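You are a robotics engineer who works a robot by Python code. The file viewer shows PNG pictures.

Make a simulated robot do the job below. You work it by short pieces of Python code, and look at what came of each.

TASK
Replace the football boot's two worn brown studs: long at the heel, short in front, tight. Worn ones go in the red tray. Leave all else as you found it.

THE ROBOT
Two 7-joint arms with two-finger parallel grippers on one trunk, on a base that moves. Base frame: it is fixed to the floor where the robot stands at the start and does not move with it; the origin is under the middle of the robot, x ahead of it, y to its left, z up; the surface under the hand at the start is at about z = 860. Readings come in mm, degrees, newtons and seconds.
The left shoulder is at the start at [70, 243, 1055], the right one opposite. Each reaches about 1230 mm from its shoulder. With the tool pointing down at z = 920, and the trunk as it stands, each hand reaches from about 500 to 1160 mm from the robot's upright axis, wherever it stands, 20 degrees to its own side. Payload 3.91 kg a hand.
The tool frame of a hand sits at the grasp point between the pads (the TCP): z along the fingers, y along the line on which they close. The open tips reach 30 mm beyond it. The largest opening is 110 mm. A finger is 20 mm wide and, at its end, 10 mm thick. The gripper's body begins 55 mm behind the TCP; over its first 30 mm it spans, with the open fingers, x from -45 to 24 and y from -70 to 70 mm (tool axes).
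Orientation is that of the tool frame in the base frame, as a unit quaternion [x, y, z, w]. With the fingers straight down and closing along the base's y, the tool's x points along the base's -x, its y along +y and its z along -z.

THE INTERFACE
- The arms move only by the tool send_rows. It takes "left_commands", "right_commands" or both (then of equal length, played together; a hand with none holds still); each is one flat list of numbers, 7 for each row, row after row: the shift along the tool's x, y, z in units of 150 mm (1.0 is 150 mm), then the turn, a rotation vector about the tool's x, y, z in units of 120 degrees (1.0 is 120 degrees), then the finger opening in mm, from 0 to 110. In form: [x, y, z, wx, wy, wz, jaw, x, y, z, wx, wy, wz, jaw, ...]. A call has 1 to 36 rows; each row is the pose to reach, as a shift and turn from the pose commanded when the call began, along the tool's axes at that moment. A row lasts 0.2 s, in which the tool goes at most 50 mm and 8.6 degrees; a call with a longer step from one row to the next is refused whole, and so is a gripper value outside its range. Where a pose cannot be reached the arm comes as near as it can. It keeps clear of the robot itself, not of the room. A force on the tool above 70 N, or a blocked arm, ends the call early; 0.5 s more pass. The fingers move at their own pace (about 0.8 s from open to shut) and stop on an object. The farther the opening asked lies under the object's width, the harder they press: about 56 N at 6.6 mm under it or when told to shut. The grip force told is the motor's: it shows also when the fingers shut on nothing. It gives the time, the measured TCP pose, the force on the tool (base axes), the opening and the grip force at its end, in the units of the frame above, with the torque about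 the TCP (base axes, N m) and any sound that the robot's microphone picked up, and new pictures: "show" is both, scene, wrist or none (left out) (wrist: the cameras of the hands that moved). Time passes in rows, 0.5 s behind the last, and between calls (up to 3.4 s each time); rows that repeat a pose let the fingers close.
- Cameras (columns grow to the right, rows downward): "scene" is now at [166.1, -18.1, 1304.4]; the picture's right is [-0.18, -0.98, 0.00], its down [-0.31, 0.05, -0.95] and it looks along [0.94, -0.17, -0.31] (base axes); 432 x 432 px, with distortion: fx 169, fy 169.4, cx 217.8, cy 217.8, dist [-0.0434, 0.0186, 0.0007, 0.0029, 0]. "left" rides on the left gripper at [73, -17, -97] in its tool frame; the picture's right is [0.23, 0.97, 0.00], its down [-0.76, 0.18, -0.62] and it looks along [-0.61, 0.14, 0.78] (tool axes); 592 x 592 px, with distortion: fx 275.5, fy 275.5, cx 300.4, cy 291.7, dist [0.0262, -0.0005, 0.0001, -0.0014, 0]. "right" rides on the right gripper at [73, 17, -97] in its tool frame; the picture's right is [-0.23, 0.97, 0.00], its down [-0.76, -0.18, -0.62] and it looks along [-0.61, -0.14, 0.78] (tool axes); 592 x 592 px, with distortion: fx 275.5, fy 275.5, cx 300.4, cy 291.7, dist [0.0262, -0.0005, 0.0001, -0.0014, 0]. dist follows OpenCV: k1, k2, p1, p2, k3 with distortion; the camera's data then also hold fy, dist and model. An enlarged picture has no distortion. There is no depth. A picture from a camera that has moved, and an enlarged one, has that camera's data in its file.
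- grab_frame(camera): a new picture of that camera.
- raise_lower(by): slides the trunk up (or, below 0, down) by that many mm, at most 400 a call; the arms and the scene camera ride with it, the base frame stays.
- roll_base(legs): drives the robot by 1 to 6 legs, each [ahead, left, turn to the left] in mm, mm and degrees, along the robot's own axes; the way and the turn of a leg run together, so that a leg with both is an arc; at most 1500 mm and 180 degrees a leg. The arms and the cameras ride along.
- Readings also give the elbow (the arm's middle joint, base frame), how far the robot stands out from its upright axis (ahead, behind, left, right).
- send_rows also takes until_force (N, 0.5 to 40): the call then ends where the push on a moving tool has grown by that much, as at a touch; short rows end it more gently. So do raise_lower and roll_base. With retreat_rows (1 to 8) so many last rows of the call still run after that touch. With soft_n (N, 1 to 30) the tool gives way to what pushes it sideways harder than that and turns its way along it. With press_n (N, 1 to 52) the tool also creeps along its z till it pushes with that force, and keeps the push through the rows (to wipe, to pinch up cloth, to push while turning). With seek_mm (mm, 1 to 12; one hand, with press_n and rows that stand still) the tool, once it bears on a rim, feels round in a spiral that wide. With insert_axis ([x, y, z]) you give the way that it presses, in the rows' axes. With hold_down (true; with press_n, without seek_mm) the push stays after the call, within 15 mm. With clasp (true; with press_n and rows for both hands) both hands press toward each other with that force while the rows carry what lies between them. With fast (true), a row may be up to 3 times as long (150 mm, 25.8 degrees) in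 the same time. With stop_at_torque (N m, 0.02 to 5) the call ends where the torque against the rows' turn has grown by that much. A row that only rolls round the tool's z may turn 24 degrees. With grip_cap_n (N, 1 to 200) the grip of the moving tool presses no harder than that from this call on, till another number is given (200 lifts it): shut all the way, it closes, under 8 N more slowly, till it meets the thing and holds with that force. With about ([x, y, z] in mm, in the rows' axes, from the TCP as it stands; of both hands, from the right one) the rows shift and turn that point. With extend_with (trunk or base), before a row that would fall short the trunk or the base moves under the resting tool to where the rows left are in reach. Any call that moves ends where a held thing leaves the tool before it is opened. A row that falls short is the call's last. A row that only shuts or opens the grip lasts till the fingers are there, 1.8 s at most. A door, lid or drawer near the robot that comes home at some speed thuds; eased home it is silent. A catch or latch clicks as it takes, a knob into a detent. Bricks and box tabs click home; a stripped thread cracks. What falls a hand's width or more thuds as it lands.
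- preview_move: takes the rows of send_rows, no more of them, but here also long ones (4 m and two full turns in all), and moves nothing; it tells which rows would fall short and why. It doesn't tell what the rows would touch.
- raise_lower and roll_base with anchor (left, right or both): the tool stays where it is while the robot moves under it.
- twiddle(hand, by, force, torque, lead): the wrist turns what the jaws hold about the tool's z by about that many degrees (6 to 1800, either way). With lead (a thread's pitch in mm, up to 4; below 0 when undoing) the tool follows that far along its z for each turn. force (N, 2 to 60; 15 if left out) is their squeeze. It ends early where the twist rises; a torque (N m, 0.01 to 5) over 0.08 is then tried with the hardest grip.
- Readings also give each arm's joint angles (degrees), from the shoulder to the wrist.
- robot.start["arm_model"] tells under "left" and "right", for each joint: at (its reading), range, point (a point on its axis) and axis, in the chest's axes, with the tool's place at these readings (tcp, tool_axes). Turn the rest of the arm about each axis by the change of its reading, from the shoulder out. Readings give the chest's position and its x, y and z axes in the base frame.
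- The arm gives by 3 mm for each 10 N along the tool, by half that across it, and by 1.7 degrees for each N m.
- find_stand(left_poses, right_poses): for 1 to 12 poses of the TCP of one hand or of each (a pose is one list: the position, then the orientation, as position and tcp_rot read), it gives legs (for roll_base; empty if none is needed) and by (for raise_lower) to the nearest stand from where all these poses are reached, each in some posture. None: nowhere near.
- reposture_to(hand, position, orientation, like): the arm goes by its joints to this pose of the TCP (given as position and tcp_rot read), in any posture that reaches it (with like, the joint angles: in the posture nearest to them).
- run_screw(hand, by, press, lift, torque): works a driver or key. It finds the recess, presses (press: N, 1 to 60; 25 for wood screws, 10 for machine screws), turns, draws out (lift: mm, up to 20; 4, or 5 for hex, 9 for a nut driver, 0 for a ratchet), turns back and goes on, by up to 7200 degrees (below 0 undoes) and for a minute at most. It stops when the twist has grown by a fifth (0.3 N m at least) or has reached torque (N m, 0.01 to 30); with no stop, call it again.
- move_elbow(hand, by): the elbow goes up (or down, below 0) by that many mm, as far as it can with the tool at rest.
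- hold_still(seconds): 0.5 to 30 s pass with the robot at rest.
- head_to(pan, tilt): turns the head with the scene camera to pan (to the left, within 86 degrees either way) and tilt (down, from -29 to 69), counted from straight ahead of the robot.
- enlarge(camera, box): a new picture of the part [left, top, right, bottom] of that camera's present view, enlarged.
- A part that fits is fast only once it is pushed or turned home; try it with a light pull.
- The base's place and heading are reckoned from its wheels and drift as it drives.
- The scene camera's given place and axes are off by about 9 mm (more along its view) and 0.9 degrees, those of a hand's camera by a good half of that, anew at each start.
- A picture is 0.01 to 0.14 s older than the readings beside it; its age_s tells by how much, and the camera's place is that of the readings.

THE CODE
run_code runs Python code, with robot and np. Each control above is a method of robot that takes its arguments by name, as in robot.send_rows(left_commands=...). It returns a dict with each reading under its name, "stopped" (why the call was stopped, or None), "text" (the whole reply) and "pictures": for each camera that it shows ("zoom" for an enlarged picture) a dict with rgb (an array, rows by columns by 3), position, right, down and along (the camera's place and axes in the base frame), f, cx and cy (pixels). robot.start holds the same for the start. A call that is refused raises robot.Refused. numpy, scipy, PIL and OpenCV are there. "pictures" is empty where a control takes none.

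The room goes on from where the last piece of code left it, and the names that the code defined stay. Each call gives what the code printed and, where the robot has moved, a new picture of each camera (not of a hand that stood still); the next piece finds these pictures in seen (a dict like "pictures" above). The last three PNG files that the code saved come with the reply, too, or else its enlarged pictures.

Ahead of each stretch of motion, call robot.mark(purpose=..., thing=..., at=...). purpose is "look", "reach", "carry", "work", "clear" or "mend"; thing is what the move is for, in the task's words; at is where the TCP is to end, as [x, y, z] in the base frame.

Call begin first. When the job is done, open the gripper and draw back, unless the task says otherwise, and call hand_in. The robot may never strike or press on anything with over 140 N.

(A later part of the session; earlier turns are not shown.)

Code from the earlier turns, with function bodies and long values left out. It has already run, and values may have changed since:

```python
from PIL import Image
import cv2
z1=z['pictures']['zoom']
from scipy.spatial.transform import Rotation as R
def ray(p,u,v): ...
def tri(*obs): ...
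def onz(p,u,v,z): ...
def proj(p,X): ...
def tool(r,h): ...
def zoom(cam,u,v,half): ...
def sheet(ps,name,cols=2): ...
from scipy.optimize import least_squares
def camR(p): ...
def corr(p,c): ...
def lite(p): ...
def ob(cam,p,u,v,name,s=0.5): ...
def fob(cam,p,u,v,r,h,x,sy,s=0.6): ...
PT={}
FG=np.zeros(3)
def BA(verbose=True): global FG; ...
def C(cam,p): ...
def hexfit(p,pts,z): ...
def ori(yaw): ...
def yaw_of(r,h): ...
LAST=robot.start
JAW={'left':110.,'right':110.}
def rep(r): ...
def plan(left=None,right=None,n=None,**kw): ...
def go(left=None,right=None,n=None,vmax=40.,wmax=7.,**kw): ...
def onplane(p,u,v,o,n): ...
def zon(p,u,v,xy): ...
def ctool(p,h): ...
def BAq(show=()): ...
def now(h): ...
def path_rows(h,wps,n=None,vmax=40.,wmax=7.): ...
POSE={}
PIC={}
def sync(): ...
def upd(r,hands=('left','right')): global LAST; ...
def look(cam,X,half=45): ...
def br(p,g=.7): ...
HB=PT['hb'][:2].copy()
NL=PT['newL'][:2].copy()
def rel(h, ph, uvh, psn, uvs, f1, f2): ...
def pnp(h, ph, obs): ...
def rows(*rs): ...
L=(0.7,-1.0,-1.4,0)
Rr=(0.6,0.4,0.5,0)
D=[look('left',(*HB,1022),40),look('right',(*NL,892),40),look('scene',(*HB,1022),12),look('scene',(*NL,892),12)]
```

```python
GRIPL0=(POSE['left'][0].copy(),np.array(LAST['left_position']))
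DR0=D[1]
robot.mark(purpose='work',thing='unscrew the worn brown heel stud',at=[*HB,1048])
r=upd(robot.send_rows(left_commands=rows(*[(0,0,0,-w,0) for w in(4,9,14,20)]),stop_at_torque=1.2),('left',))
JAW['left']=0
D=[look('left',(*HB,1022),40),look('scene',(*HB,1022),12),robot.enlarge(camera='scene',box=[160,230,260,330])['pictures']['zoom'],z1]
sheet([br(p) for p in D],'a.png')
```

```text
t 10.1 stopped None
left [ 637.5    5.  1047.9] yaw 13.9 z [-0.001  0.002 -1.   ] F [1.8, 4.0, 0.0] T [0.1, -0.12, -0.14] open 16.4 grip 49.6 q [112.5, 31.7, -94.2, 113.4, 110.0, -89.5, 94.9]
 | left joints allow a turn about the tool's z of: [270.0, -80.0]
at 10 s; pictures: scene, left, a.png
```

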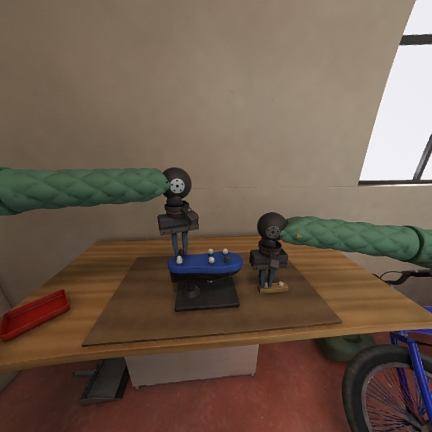

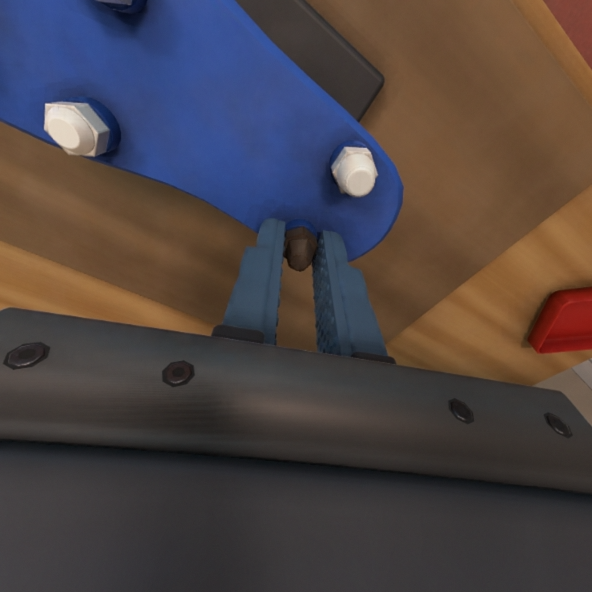

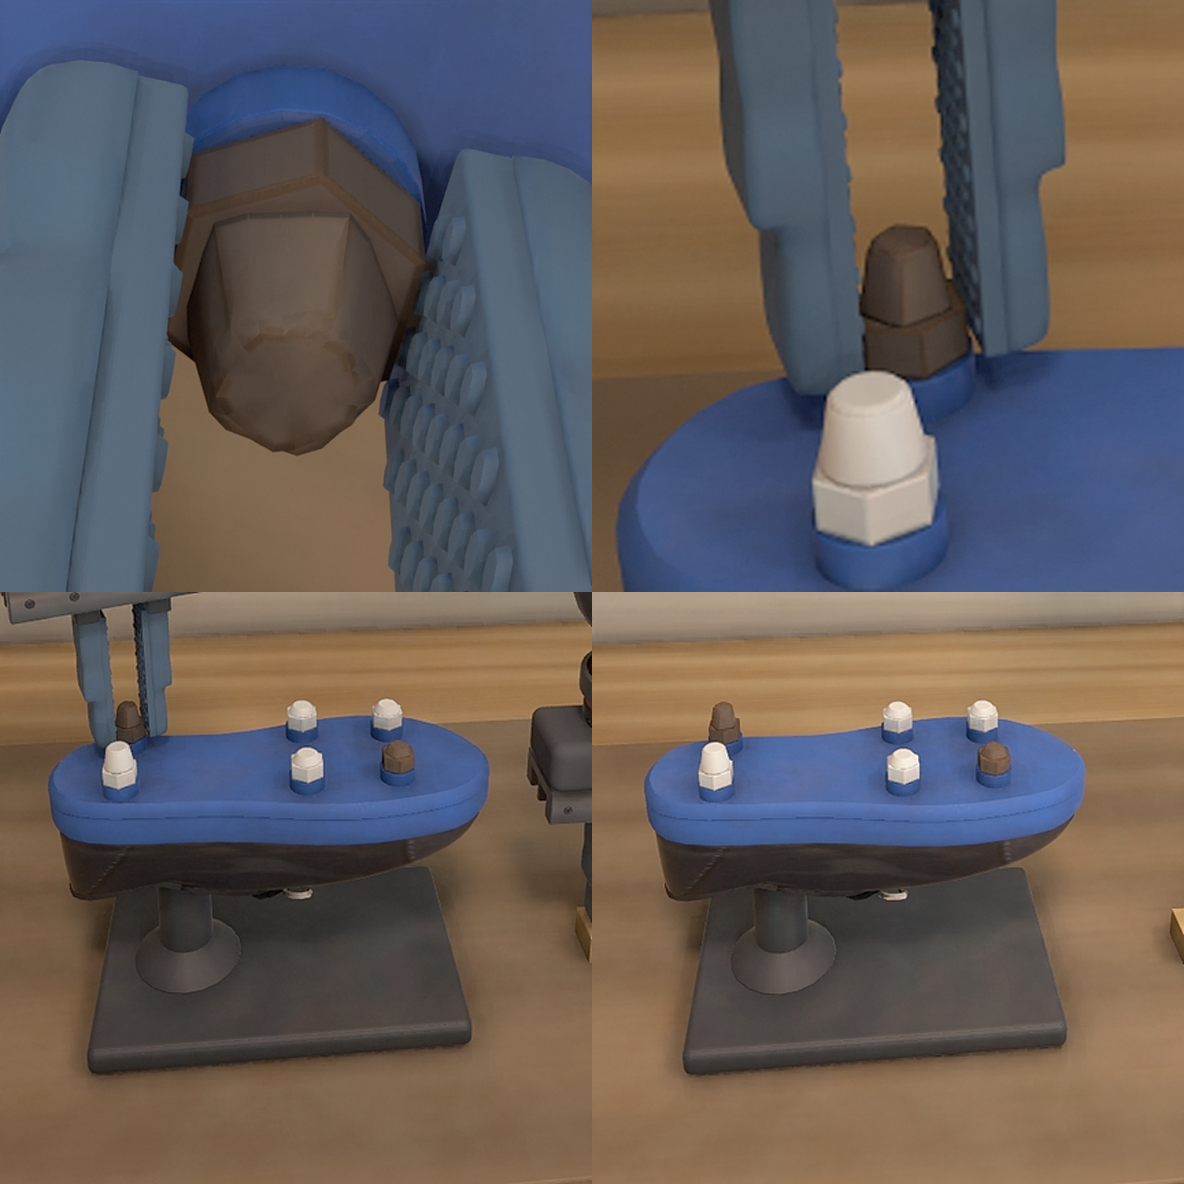

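```python
r=upd(robot.twiddle(hand='left',by=-1800,force=25,torque=0.6,lead=-1.0),('left',))
D=[look('left',(*HB,1025),40),look('scene',(*HB,1025),12)]
sheet([br(p) for p in D],'a.png')
```

```text
t 77.5 stopped None
left [ 639.3    5.4 1050.3] yaw 74.5 z [-0.002  0.006 -1.   ] F [-0.1, 0.9, 0.1] T [-0.01, 0.0, 0.0] open 28.0 grip 0.0 q [95.2, 30.0, -73.9, 113.0, 101.4, -105.6, 159.6]
 | fingers rolled: -960.0
 | strokes: 6
at 78 s; pictures: scene, left, a.png
```

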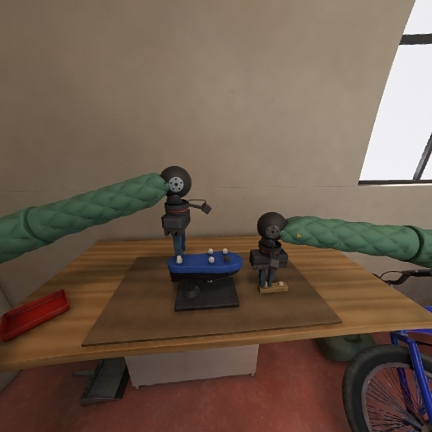

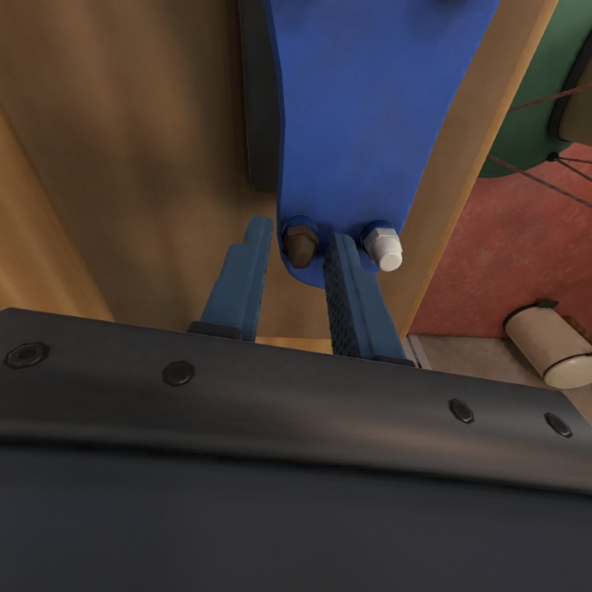

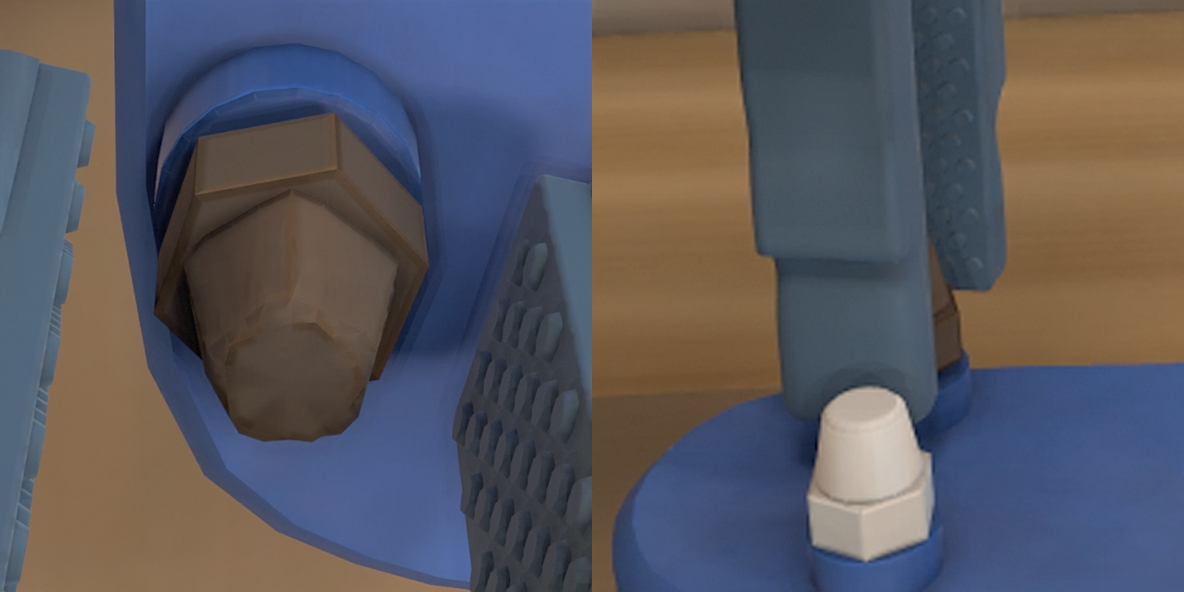

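```python
r=upd(robot.twiddle(hand='left',by=-1800,force=25,torque=0.6,lead=-1.0),('left',))
D=[look('left',(*HB,1028),40),look('scene',(*HB,1025),12)]
sheet([br(p) for p in D],'a.png')
```

```text
t 131.6 stopped it has come off its thread and is still held
left [ 638.9    6.3 1060.8] yaw 65.1 z [-0.008  0.017 -1.   ] F [-0.6, 0.0, 0.0] T [-0.01, -0.04, 0.01] open 14.4 grip 21.7 q [96.8, 30.1, -75.3, 112.6, 102.7, -105.1, 150.0]
 | fingers rolled: -710.0
 | strokes: 5
 | stopped: it has come off its thread and is still held
at 132 s; pictures: scene, left, a.png
```

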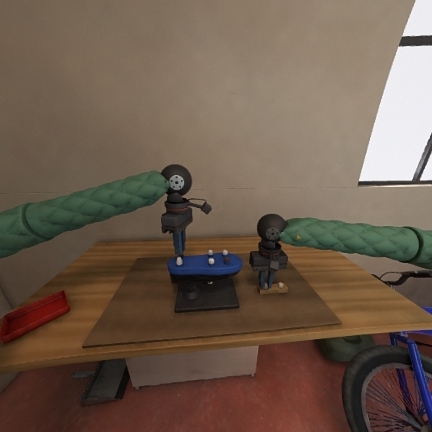

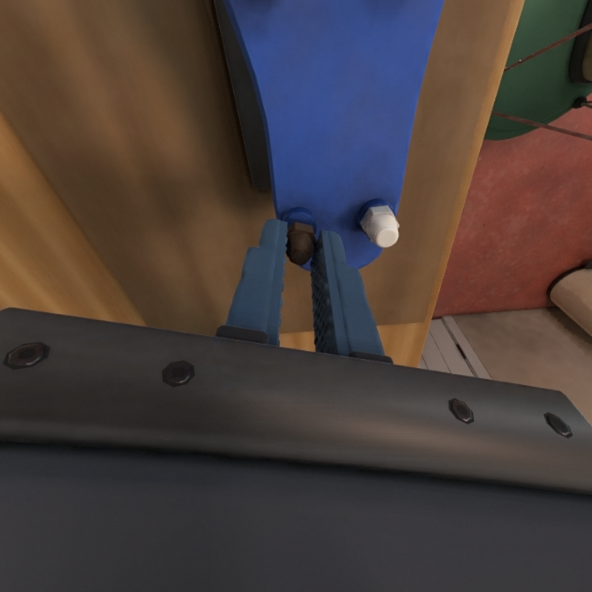

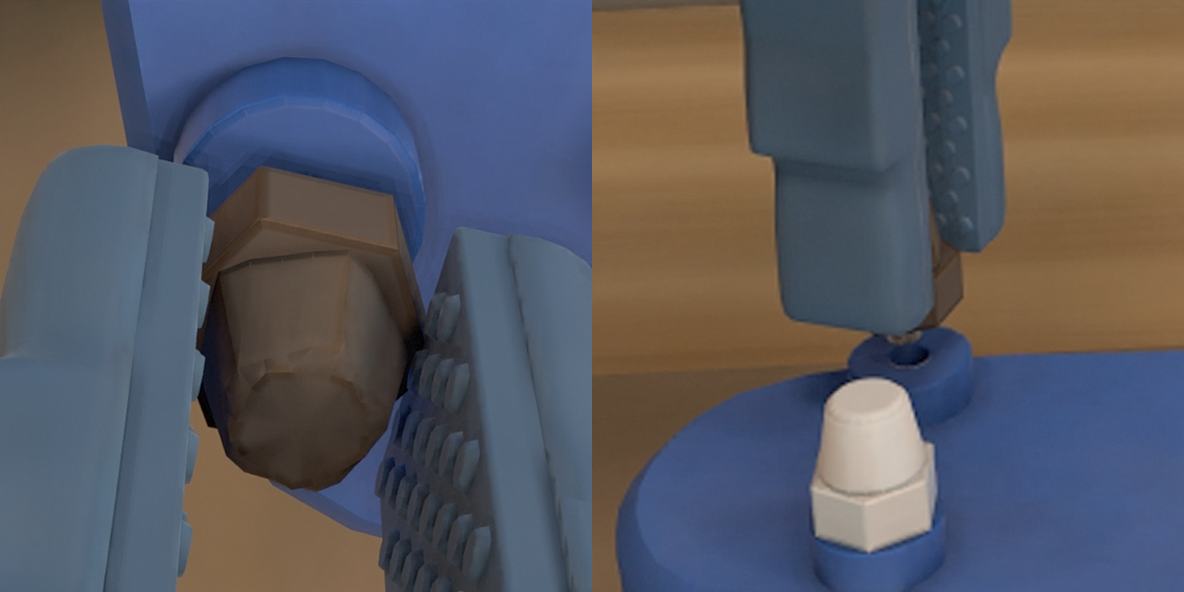

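```python
JAW['left']=11.5
HOLE_PIC=look('scene',(*HB,1020),10)
tl=POSE['left'][0];tr=POSE['right'][0]
Lw=[((tl[0],tl[1]+2,1085),63,11.5),((642,120,1088),50,11.5),((645,400,985),25,11.5),((643,455,925),20,11.5)]
Rw=[((tr[0],tr[1],945),-5.5,11),((594,-274,1040),-5.5,11),((605,-205,1090),-5.5,11),((634,-30,1082),-5.5,11),((*HB,1066),-5.5,11)]
c=plan(Lw,Rw,n=27);print(robot.preview_move(**c)['text'])
for h in('left','right'):
    Q=np.array(c[h+'_commands']).reshape(-1,7);t,M=POSE[h];P=t+(Q[:,:3]*150)@M.T
    print(h,P.round(0).tolist(),np.linalg.norm(np.diff(P,axis=0),axis=1).max())
```

```text
every row is in reach
left [[639.0, 6.0, 1070.0], [639.0, 7.0, 1082.0], [639.0, 10.0, 1085.0], [639.0, 17.0, 1086.0], [639.0, 31.0, 1086.0], [640.0, 53.0, 1087.0], [641.0, 78.0, 1087.0], [642.0, 105.0, 1088.0], [642.0, 129.0, 1088.0], [643.0, 153.0, 1087.0], [643.0, 177.0, 1083.0], [644.0, 203.0, 1078.0], [644.0, 228.0, 1070.0], [645.0, 254.0, 1062.0], [645.0, 279.0, 1052.0], [645.0, 303.0, 1041.0], [645.0, 326.0, 1029.0], [645.0, 348.0, 1017.0], [645.0, 367.0, 1006.0], [645.0, 385.0, 995.0], [645.0, 401.0, 984.0], [645.0, 415.0, 973.0], [644.0, 426.0, 961.0], [644.0, 436.0, 949.0], [644.0, 444.0, 939.0], [643.0, 451.0, 931.0], [643.0, 455.0, 925.0]] 27.017468352580845
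right [[592.0, -271.0, 925.0], [592.0, -271.0, 933.0], [592.0, -271.0, 944.0], [593.0, -271.0, 956.0], [593.0, -271.0, 971.0], [593.0, -272.0, 988.0], [593.0, -273.0, 1005.0], [593.0, -274.0, 1023.0], [594.0, -274.0, 1039.0], [595.0, -269.0, 1054.0], [598.0, -253.0, 1070.0], [601.0, -232.0, 1083.0], [604.0, -210.0, 1090.0], [607.0, -191.0, 1090.0], [611.0, -171.0, 1090.0], [615.0, -150.0, 1089.0], [618.0, -130.0, 1088.0], [622.0, -109.0, 1088.0], [625.0, -90.0, 1087.0], [628.0, -72.0, 1085.0], [631.0, -55.0, 1084.0], [633.0, -40.0, 1083.0], [634.0, -27.0, 1082.0], [636.0, -16.0, 1078.0], [637.0, -6.0, 1073.0], [638.0, 1.0, 1069.0], [638.0, 6.0, 1066.0]] 25.243069569496534
at 132 s; pictures: scene, 091_zoom.png
```

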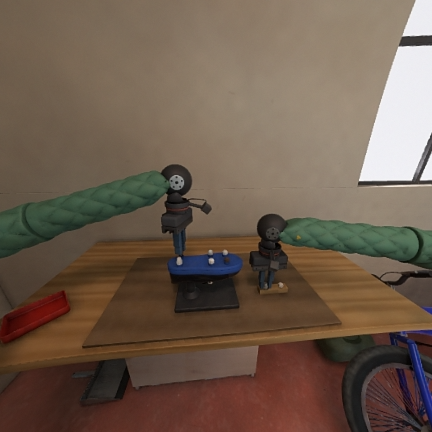

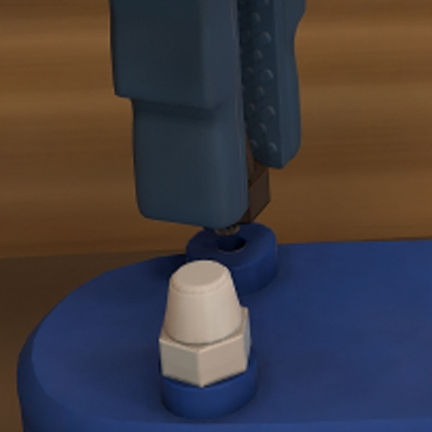

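```python
robot.mark(purpose='carry',thing='worn heel stud to the red tray (left), long new stud to the heel socket (right)',at=[643,455,925])
r=go(Lw,Rw,n=27)
D=[look('right',(*HB,1025),40),look('scene',(*HB,1025),10),look('left',(643,455,890),50),look('scene',(643,455,885),25)]
sheet([br(p) for p in D],'a.png')
```

```text
t 138.2 stopped None
left [643.  453.6 923.8] yaw 20.2 z [ 0.001 -0.006 -1.   ] F [-0.1, 0.3, 0.6] T [-0.01, 0.0, 0.01] open 14.3 grip 28.1 q [88.6, 75.6, -81.3, 117.5, 92.7, -96.0, 62.4]
right [ 638.5    7.8 1064.6] yaw -5.5 z [-0.001 -0.001 -1.   ] F [0.5, 0.1, -0.4] T [0.03, 0.01, -0.01] open 16.2 grip 40.3 q [105.8, 30.4, -85.4, 112.5, -73.0, 96.1, -90.9]
 | left joints allow a turn about the tool's z of: [230.0, -110.0]
 | right joints allow a turn about the tool's z of: [300.0, -80.0]
at 138 s; pictures: scene, right, left, a.png
```

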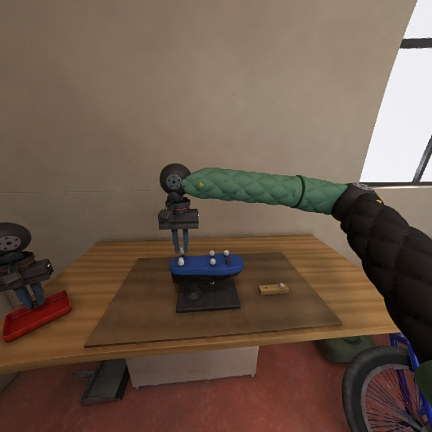

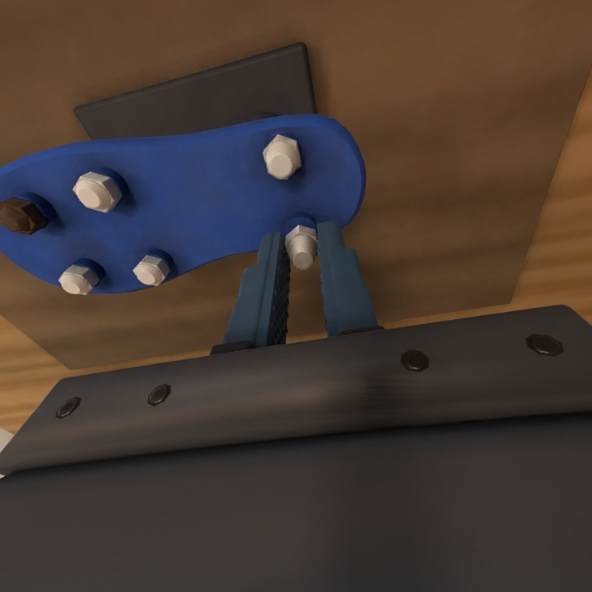

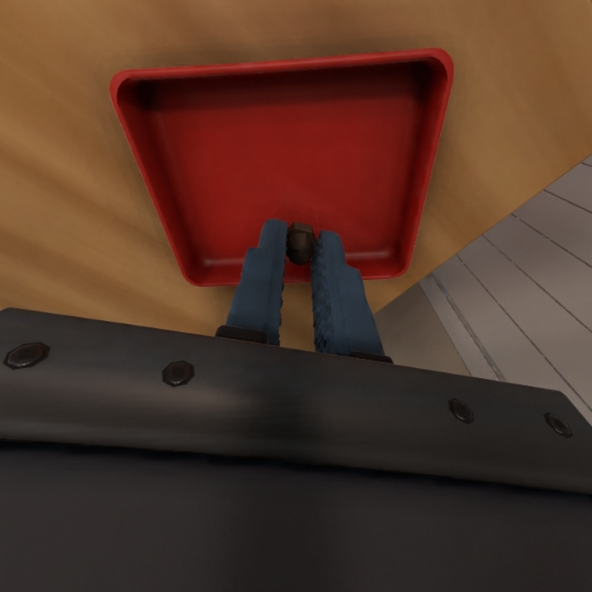

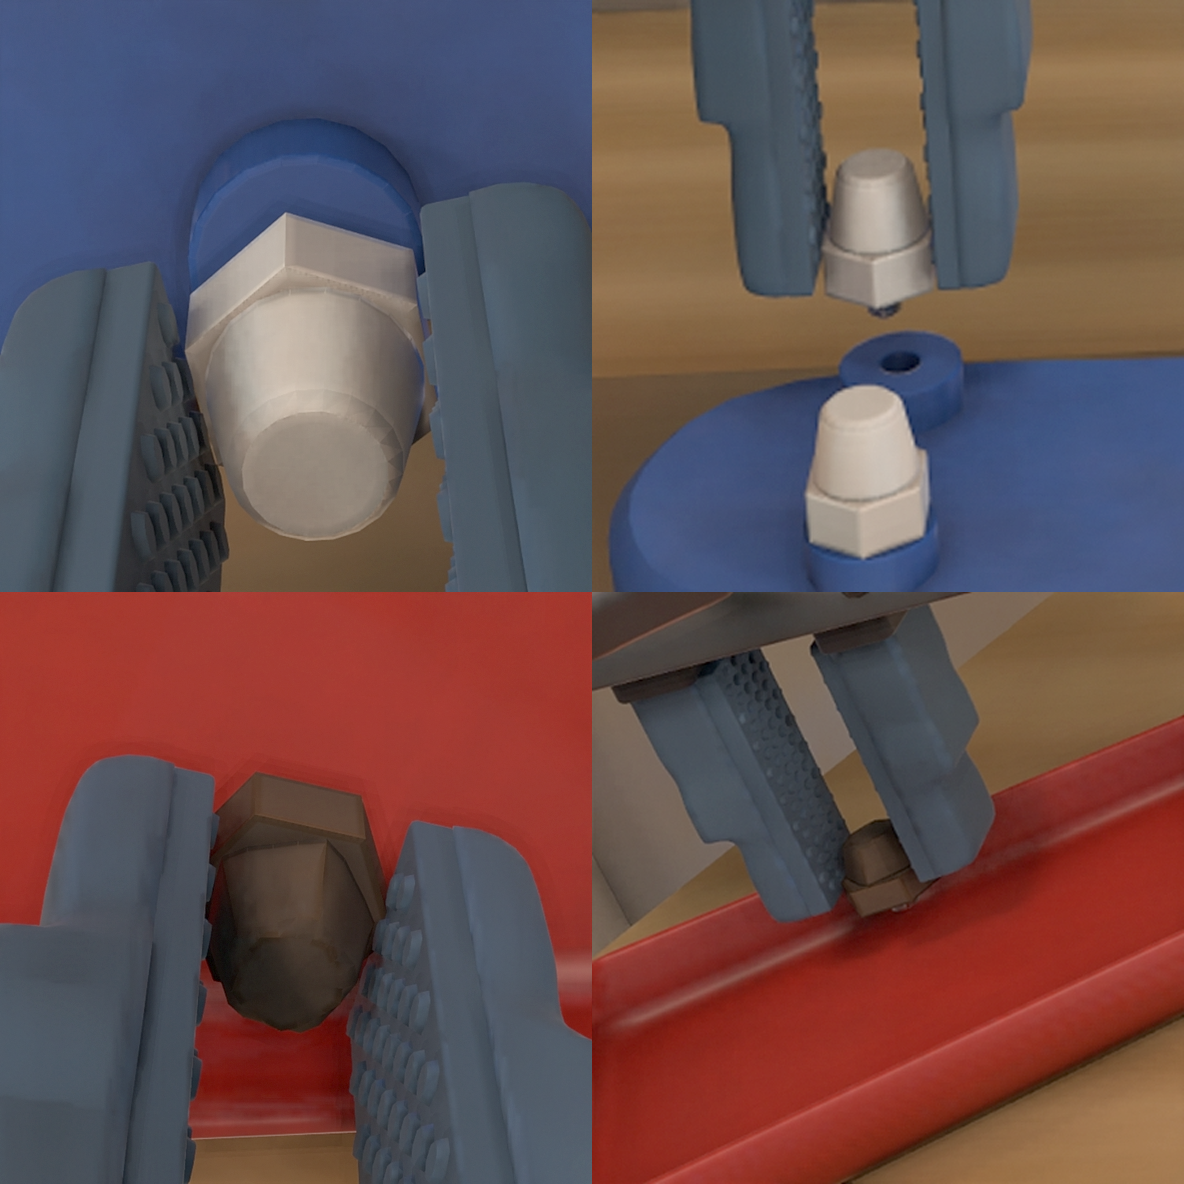

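```python
E={n:look('right',X,32) for n,X in dict(hn=PT['hn']-[0,0,6],mf=PT['mf']-[0,0,3],ff=PT['ff']-[0,0,3]).items()}
E['fb']=zoom('right',32,215,32)
sheet([br(E[n]) for n in('hn','mf','ff','fb')],'a.png')
DH=D
E['sc']=look('scene',(*HB,1024),6)
Image.fromarray(cv2.resize(br(E['sc']),(864,864),interpolation=cv2.INTER_CUBIC)).save('b.png')
pl=C('left',PIC['left'])
for z in(878,882,886): print(z,[onz(pl,u,v,z)[:2].tolist() for u,v in[(109,72),(456,45),(405,277),(190,287)]])
```

```text
878 [[629.7, 357.5], [551.1, 461.0], [633.4, 523.8], [713.5, 418.3]]
882 [[628.4, 359.2], [552.2, 459.7], [632.1, 520.7], [709.8, 418.3]]
886 [[627.2, 361.0], [553.2, 458.4], [630.7, 517.6], [706.1, 418.3]]
at 138 s; pictures: a.png, b.png
```

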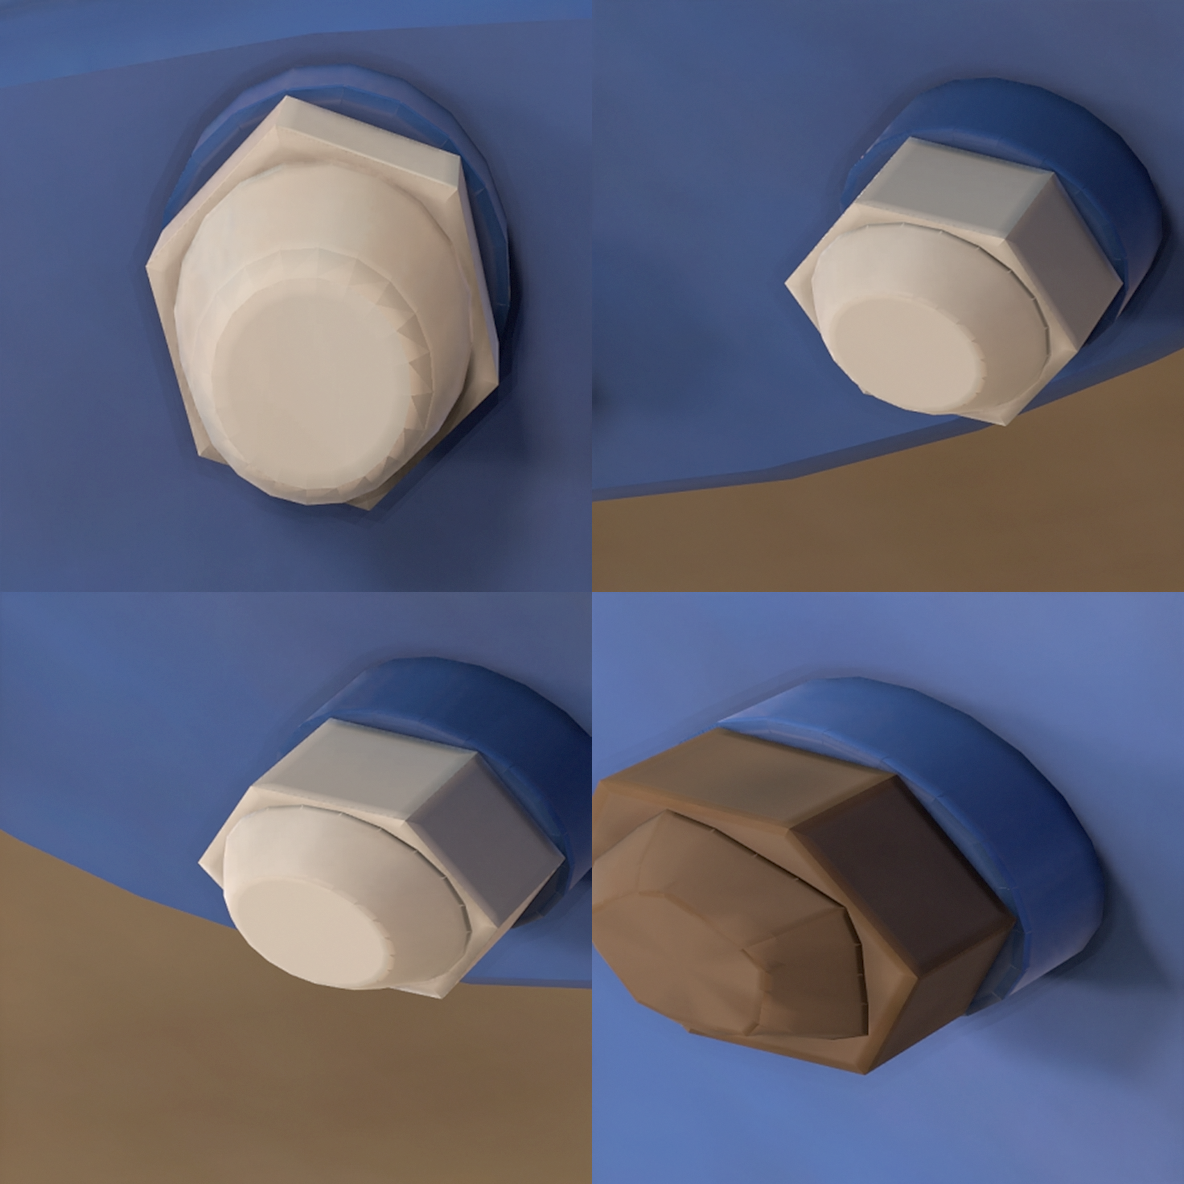

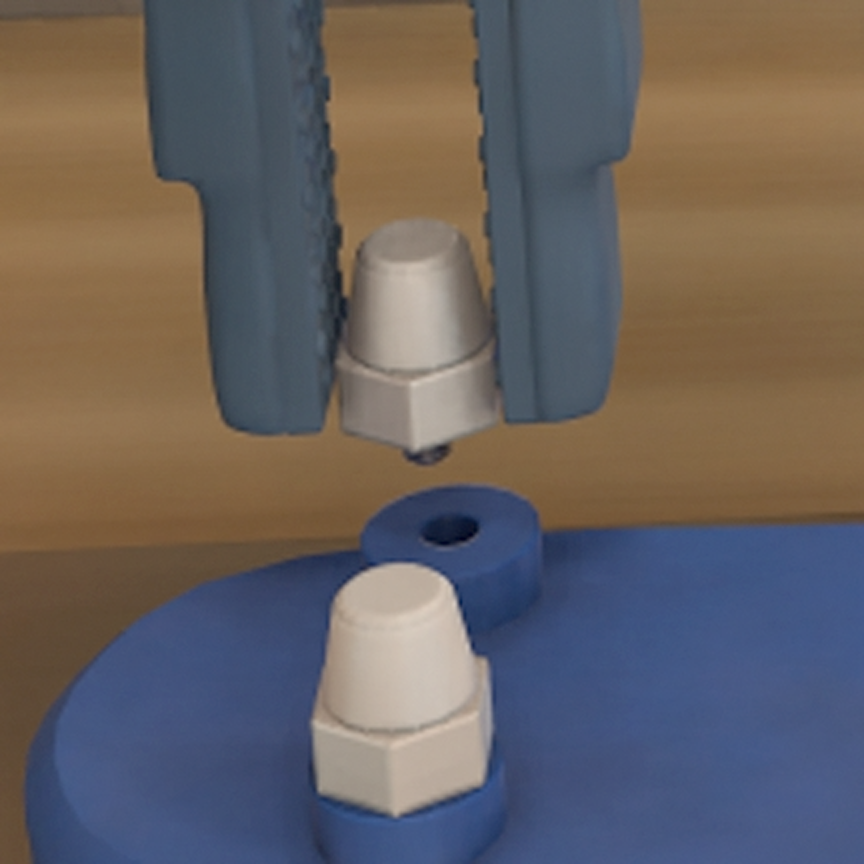

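```python
for n,a in[('hn',(312,380)),('hn180',(278,126)),('hn120',(458,187)),('hn60',(498,385)),('hn0',(369,510)),('hn300',(199,455)),('hn240',(146,267))]: ob('right',E['hn'],*a,n)
for n,a in[('mf',(313,353)),('mf180',(264,203)),('mf120',(411,239)),('mf60',(484,350)),('mf0',(412,426)),('mf300',(271,392)),('mf240',(192,284))]: ob('right',E['mf'],*a,n)
for n,a in[('ff',(309,339)),('ff180',(254,193)),('ff120',(401,230)),('ff0',(441,406)),('ff240',(198,270))]: ob('right',E['ff'],*a,n)
BAq(('hb','hn','newS','hn0','hn180','mf0','ff0','ff','mf','mn'))
def solve_hole(h,ph,c_bot,rim,psn,k,s_bot,s_hole,f1,f2,Rb=10.):
    t,M=ctool(ph,h);pc=C(h,ph);sc=C('scene',psn)
    mid=proj(sc,t+M@[10+FG[0],0,30+FG[2]]);off=mid-(np.array(f1)+np.array(f2))/2*k
    def f(x):
        c,H=x[:3],x[3:6]
        out=list((proj(pc,t+M@c)-c_bot)/pc['f']*150)+list((proj(sc,t+M@c)-(np.array(s_bot)*k+off))/sc['f']*550)+list((proj(sc,t+M@H)-(np.array(s_hole)*k+off))/sc['f']*550)
        for u,v in rim:
            o,d=ray(pc,u,v);o=M.T@(o-t);d=M.T@d;q=o+d*(H[2]-o[2])/d[2];out.append(np.linalg.norm(q[:2]-H[:2])-x[6])
        return np.array(out+[(x[6]-Rb)*.5])
    so=least_squares(f,[9,0,32,0,0,48,Rb]);x=so.x
    print('stud hex-bottom centre',(x[:3]-[9.24,0,0]).round(2),'hole',x[3:6].round(2),'Rb',x[6].round(2),'res',so.fun.round(2),'hole base',(t+M@x[3:6]).round(1))
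    return x
xs=solve_hole('right',DH[0],(286,212),[(195,222),(215,190),(255,163),(300,154),(345,161),(385,185),(413,218)],E['sc'],.5,(415,452),(450,529),(322,432),(506,422))
sc=C('scene',E['sc']);t,M=ctool(DH[0],'right')
for L in(4,5,6,7): print(L,(proj(sc,t+M@(xs[:3]-[9.24,0,0]+[2.3,0,L]))-proj(sc,t+M@xs[:3]))*2+[415,452])
pf=C('right',E['fb'])
print('fb corners',[onz(pf,u,v,PT['ff120'][2]) for u,v in[(196,237),(326,385),(274,482)]],'ff',[onz(C('right',E['ff']),u,v,PT['ff120'][2]) for u,v in[(401,230),(496,334),(441,406)]],PT['ff120'],PT['ff0'])
```

```text
ff [ 626.2 -135.  1027.2] [0.3 0.3 0.9]
ff0 [ 635.3 -135.8 1023.2] [0.4 0.3 0.9]
hb [ 639.     6.3 1034.4] [0.7 0.4 1.4]
hn [ 598.2   10.2 1034.2] [0.3 0.2 1.1]
hn0 [ 607.3    9.3 1023.8] [0.4 0.2 1.4]
hn180 [ 589.4   11.2 1023.8] [0.3 0.2 1.4]
mf [ 633.9  -88.5 1026.8] [0.4 0.3 0.9]
mf0 [ 642.9  -89.4 1023. ] [0.4 0.3 0.9]
newS [ 586.8 -326.8  898. ] [0.6 0.6 1.4]
scene [ 0.88  5.68 -4.65 -0.94  0.72  0.23]
left [-0.02  1.6  10.43 -0.46  0.15 -0.15]
right [-1.7   3.14  4.37  0.    0.29 -0.42]
finger [-0.12  0.8  -0.17] chi2 90.4 n 296
stud hex-bottom centre [9.900e-01 1.000e-02 3.247e+01] hole [-1.95 -1.38 48.82] Rb 9.2 res [ 0.03 -0.02  0.03 -0.01  0.27 -0.08 -0.02  0.08  0.07 -0.01 -0.07 -0.19
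 -0.06 -0.4 ] hole base [ 640.3    6.2 1015.8]
4 [425.17745668 450.80444476]
5 [425.83846362 459.41386767]
6 [426.49865715 468.01269614]
7 [427.15803877 476.60094974]
fb corners [array([ 581.6, -122.3, 1023.3]), array([ 590.5, -123.1, 1023.3]), array([ 594.2, -131.2, 1023.3])] ff [array([ 623.6, -126.8, 1023.3]), array([ 632.4, -127.4, 1023.3]), array([ 636.2, -135.7, 1023.3])] [ 622.48527032 -126.88361996 1023.25790261] [ 635.25546332 -135.75905617 1023.21075344]
at 138 s; pictures: none, as the robot has not moved
```

```python
ph=C('right',E['hn']);t,M=ctool(E['hn'],'right')
c_,rr_,a_=hexfit(ph,[(278,126),(458,187),(498,385),(369,510),(199,455),(146,267)],1023.5)
Hb=np.r_[c_+(PT['hb'][:2]-PT['hn'][:2]),1016];print('hn here',c_,rr_,'hole in tool',(M.T@(Hb-t)).round(2))
robot.mark(purpose='carry',thing='worn heel stud down into the red tray (left), long new stud onto the heel socket (right)',at=[639.5,6.2,1056])
dx,dy=-2.6,-1.4
r=upd(robot.send_rows(left_commands=rows((0,0,6,0,11.5),(0,0,12,0,11.5),(0,0,15,0,11.5),(0,0,15,0,11.5),(0,0,15,0,30)),
   right_commands=rows((dx*.4,dy*.4,1.5,0,11),(dx*.8,dy*.8,4,0,11),(dx,dy,6.5,0,11),(dx,dy,8,0,11),(dx,dy,8.5,0,11))))
JAW['left']=30
D=[look('right',(*HB,1022),40),look('scene',(*HB,1022),6),look('left',(643,455,875),60),look('scene',(643,455,875),25)]
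sheet([br(p) for p in D],'a.png')
```

```text
hn here [599.6  10.3] [8.9 9.  9.  9.  9.  9. ] hole in tool [-2.05 -1.08 48.59]
t 139.8 stopped None
left [643.7 453.3 908.5] yaw 19.8 z [ 0.001 -0.007 -1.   ] F [-0.3, -0.4, -0.2] T [0.0, 0.0, 0.03] open 30.3 grip 0.0 q [87.3, 75.6, -81.7, 117.6, 91.8, -94.8, 61.8]
right [ 640.5    6.2 1056.9] yaw -5.5 z [-0.    -0.001 -1.   ] F [-0.2, -0.3, 0.6] T [-0.02, -0.03, -0.01] open 16.2 grip 40.5 q [105.2, 30.6, -85.7, 112.6, -73.7, 95.7, -91.2]
 | left joints allow a turn about the tool's z of: [230.0, -110.0]
 | right joints allow a turn about the tool's z of: [300.0, -80.0]
at 140 s; pictures: scene, right, left, a.png
```

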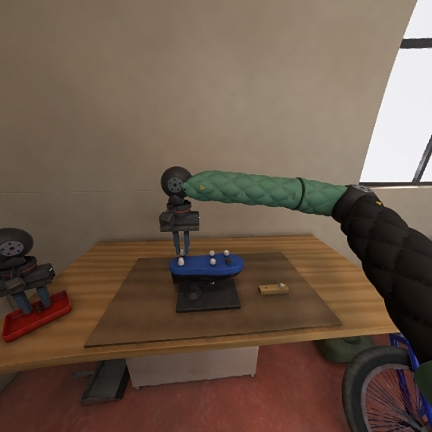

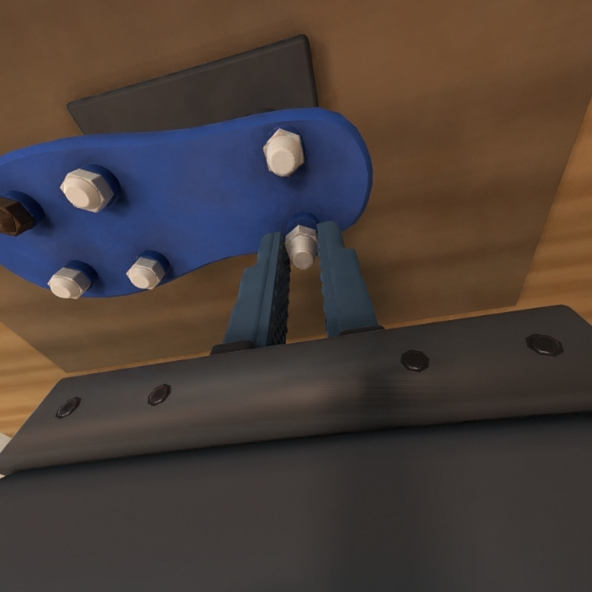

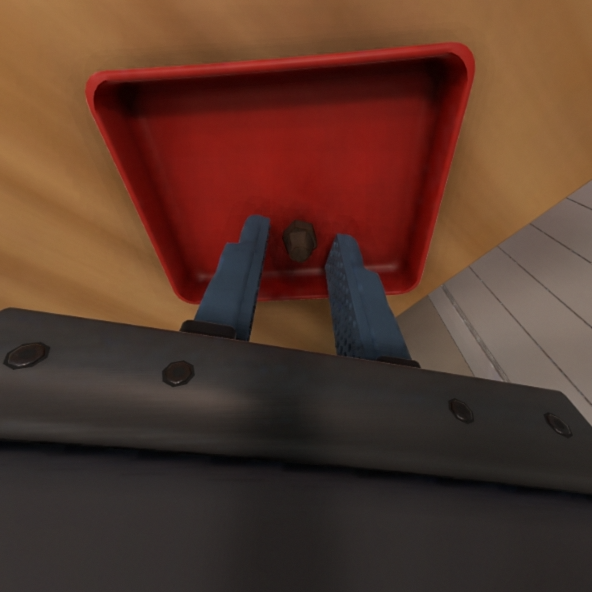

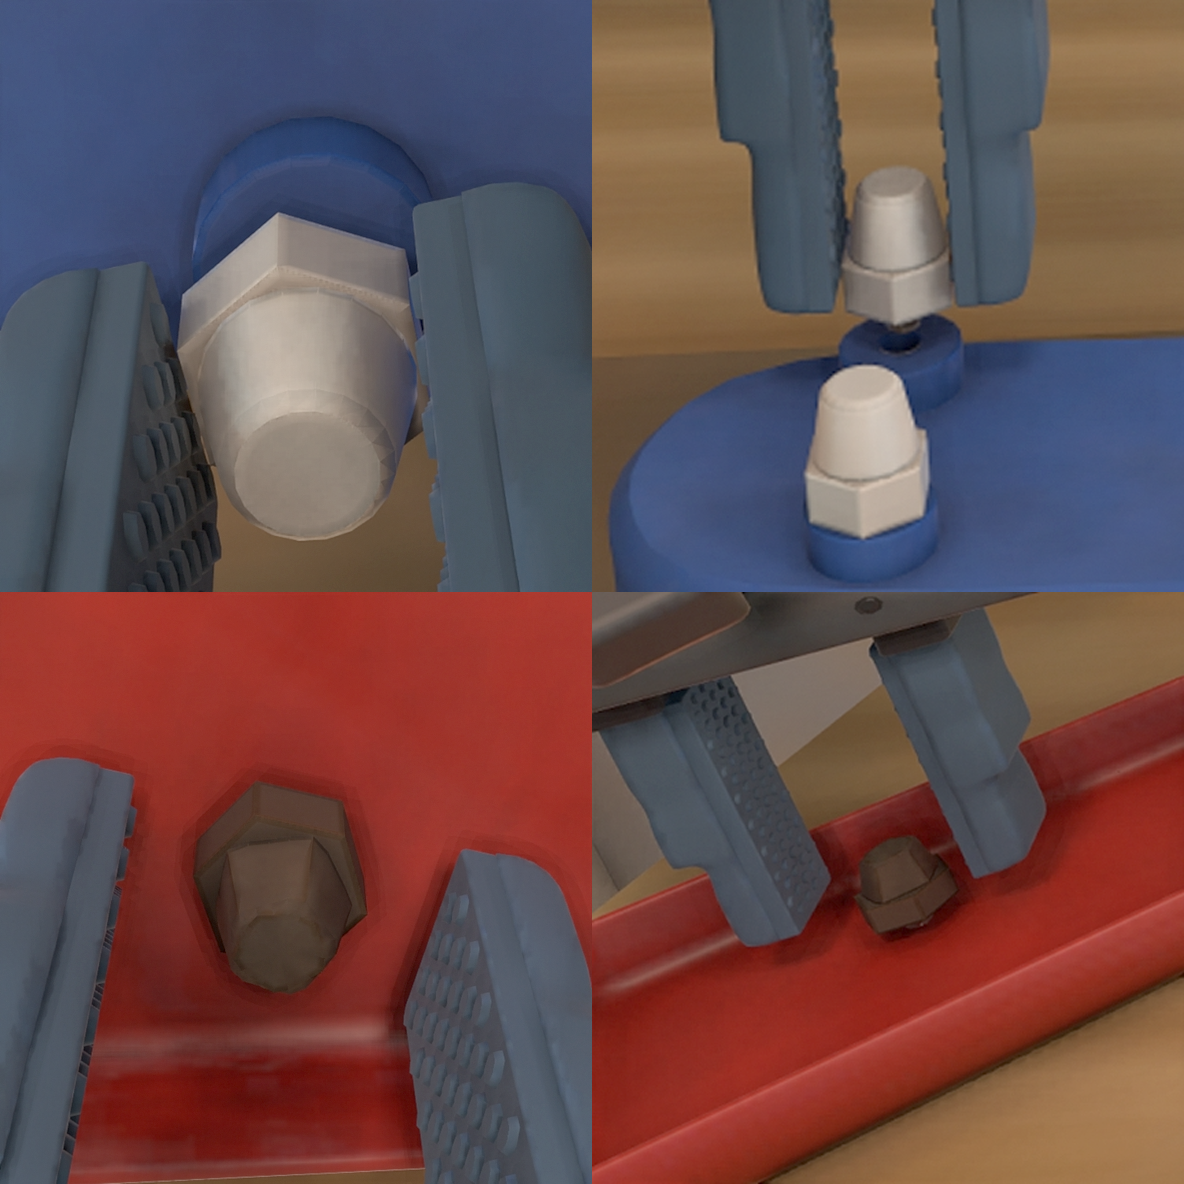

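```python
xs=solve_hole('right',D[0],(279,212),[(200,240),(215,203),(260,167),(305,157),(350,162),(395,185),(417,205)],D[1],432/592,(299,326),(309,340),(246,312),(364,305),Rb=9.3)
im=cv2.resize(br(D[1])[170:290,165:285],(840,840),interpolation=cv2.INTER_CUBIC);Image.fromarray(im).save('b.png')
```

```text
stud hex-bottom centre [ 1.25  0.51 32.2 ] hole [ 1.67  0.78 40.12] Rb 8.8 res [ 0.44 -0.26  0.49 -0.17  0.16 -0.05 -0.11  0.13  0.13 -0.03 -0.11 -0.14
  0.01 -0.25] hole base [ 639.     7.1 1016.8]
at 140 s; pictures: b.png
```

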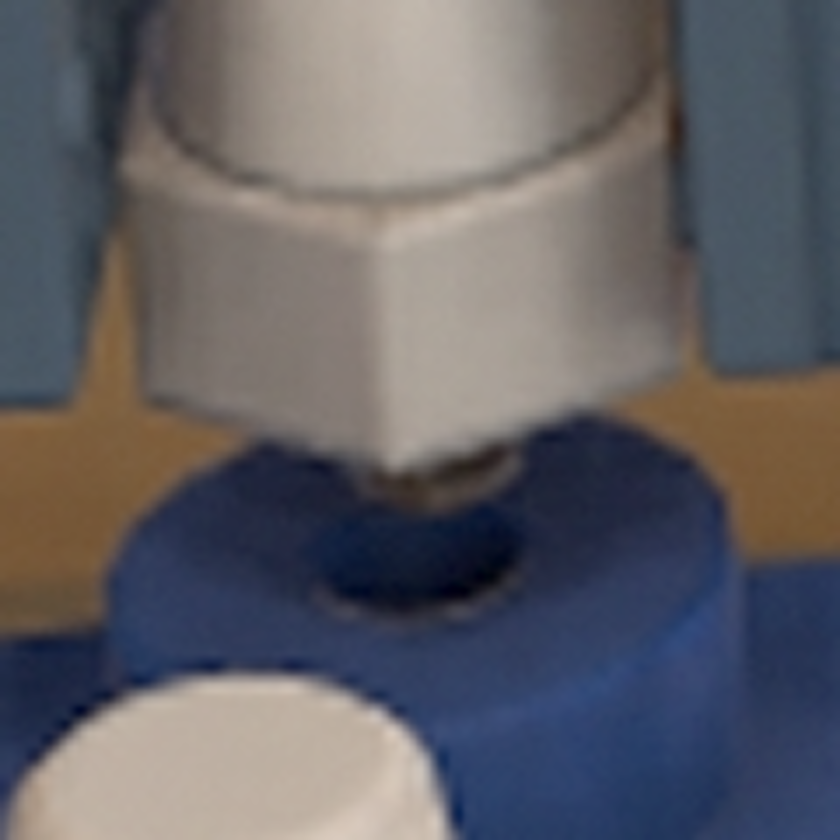

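```python
robot.mark(purpose='work',thing='set the long new stud in the heel socket and screw it in',at=[639.7,6.6,1049])
r=upd(robot.send_rows(right_commands=rows((0.4,0.5,0.6,0,11),*[(0.4,0.5,z,0,11) for z in np.arange(1.2,6.1,0.6)]),until_force=4),('right',))
print(LAST['right_position'])
D=[look('right',(*HB,1022),40),look('scene',(*HB,1022),6)]
sheet([br(D[0]),cv2.resize(br(D[1])[130:330,125:325],(592,592),interpolation=cv2.INTER_CUBIC)],'a.png')
```

```text
t 142.2 stopped stopped in row 10 (right hand): the force on the tool changed by as much as was asked; the commanded pose now lies on the row's line, as far along as the tool got
right [ 640.8    6.7 1051.5] yaw -5.5 z [ 0.001 -0.001 -1.   ] F [0.4, -0.3, 1.6] T [-0.01, -0.08, 0.01] open 16.2 grip 40.2 q [104.9, 30.6, -85.9, 112.8, -74.1, 95.5, -91.1]
 | right joints allow a turn about the tool's z of: [300.0, -80.0]
 | stopped in row 10 (right hand): the force on the tool changed by as much as was asked; the commanded pose now lies on the row's line, as far along as the tool got
[639.6, 6.6, 1051.4]
at 142 s; pictures: scene, right, a.png
```

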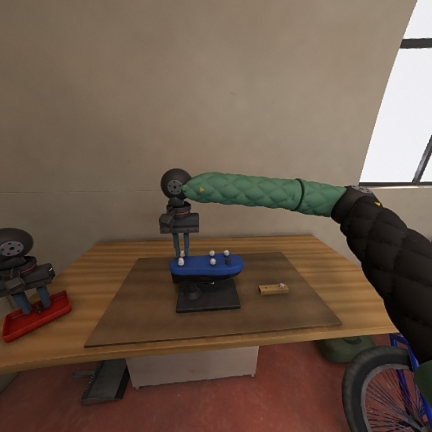

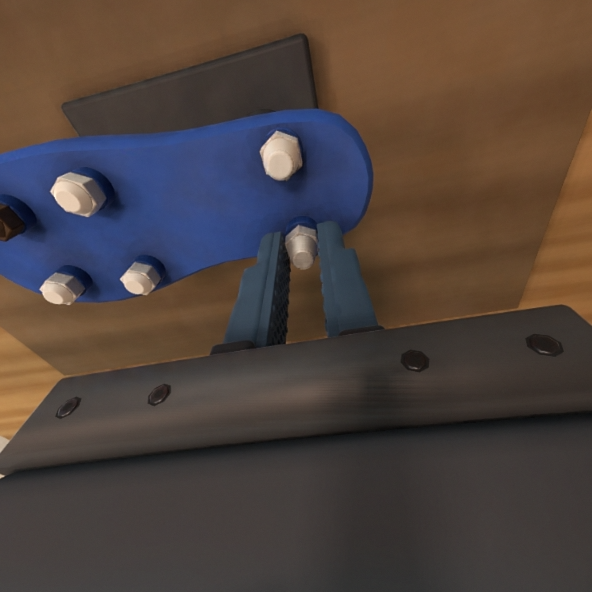

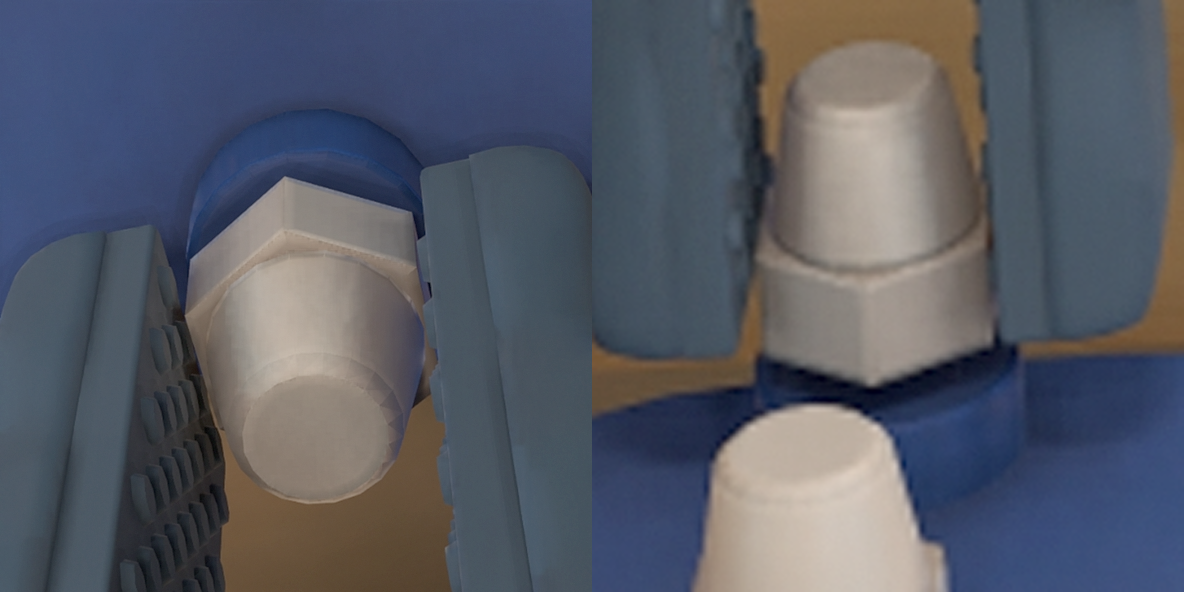

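```python
def roll(a,j,step=20.,dz=0.,xy=(0,0)):
    n=int(np.ceil(abs(a)/step))+1;u=np.arange(1,n+1)/n
    w=np.ones(n);w[0]=w[-1]=.5;u=np.cumsum(w)/w.sum()
    return [(xy[0],xy[1],dz*s,a*s,j) for s in u]
def snap(h,X,name='a.png'):
    D=[look(h,X,40),look('scene',X,6)]
    sheet([br(D[0]),cv2.resize(br(D[1])[116:316,116:316],(592,592),interpolation=cv2.INTER_CUBIC)],name);return D
try:
    r=robot.send_rows(right_commands=rows(*roll(180,11,15)),about=[1.1,0.1,35],press_n=5,stop_at_torque=0.2)
except robot.Refused as e:
    print(e);r=robot.send_rows(right_commands=rows(*roll(180,11,8.4)),about=[1.1,0.1,35],press_n=5,stop_at_torque=0.2)
upd(r,('right',));print(LAST['right_position'])
D=snap('right',(*HB,1022))
```

```text
t 145.3 stopped None
right [ 638.5    5.8 1051.6] yaw 174.6 z [ 0.004 -0.004 -1.   ] F [2.8, -0.9, 3.0] T [-0.01, -0.05, 0.01] open 16.2 grip 40.5 q [116.6, 30.1, -99.3, 113.0, -67.8, 85.3, 85.6]
 | right joints allow a turn about the tool's z of: [120.0, -260.0]
[638.5, 5.3, 1051.0]
at 145 s; pictures: scene, right, a.png
```

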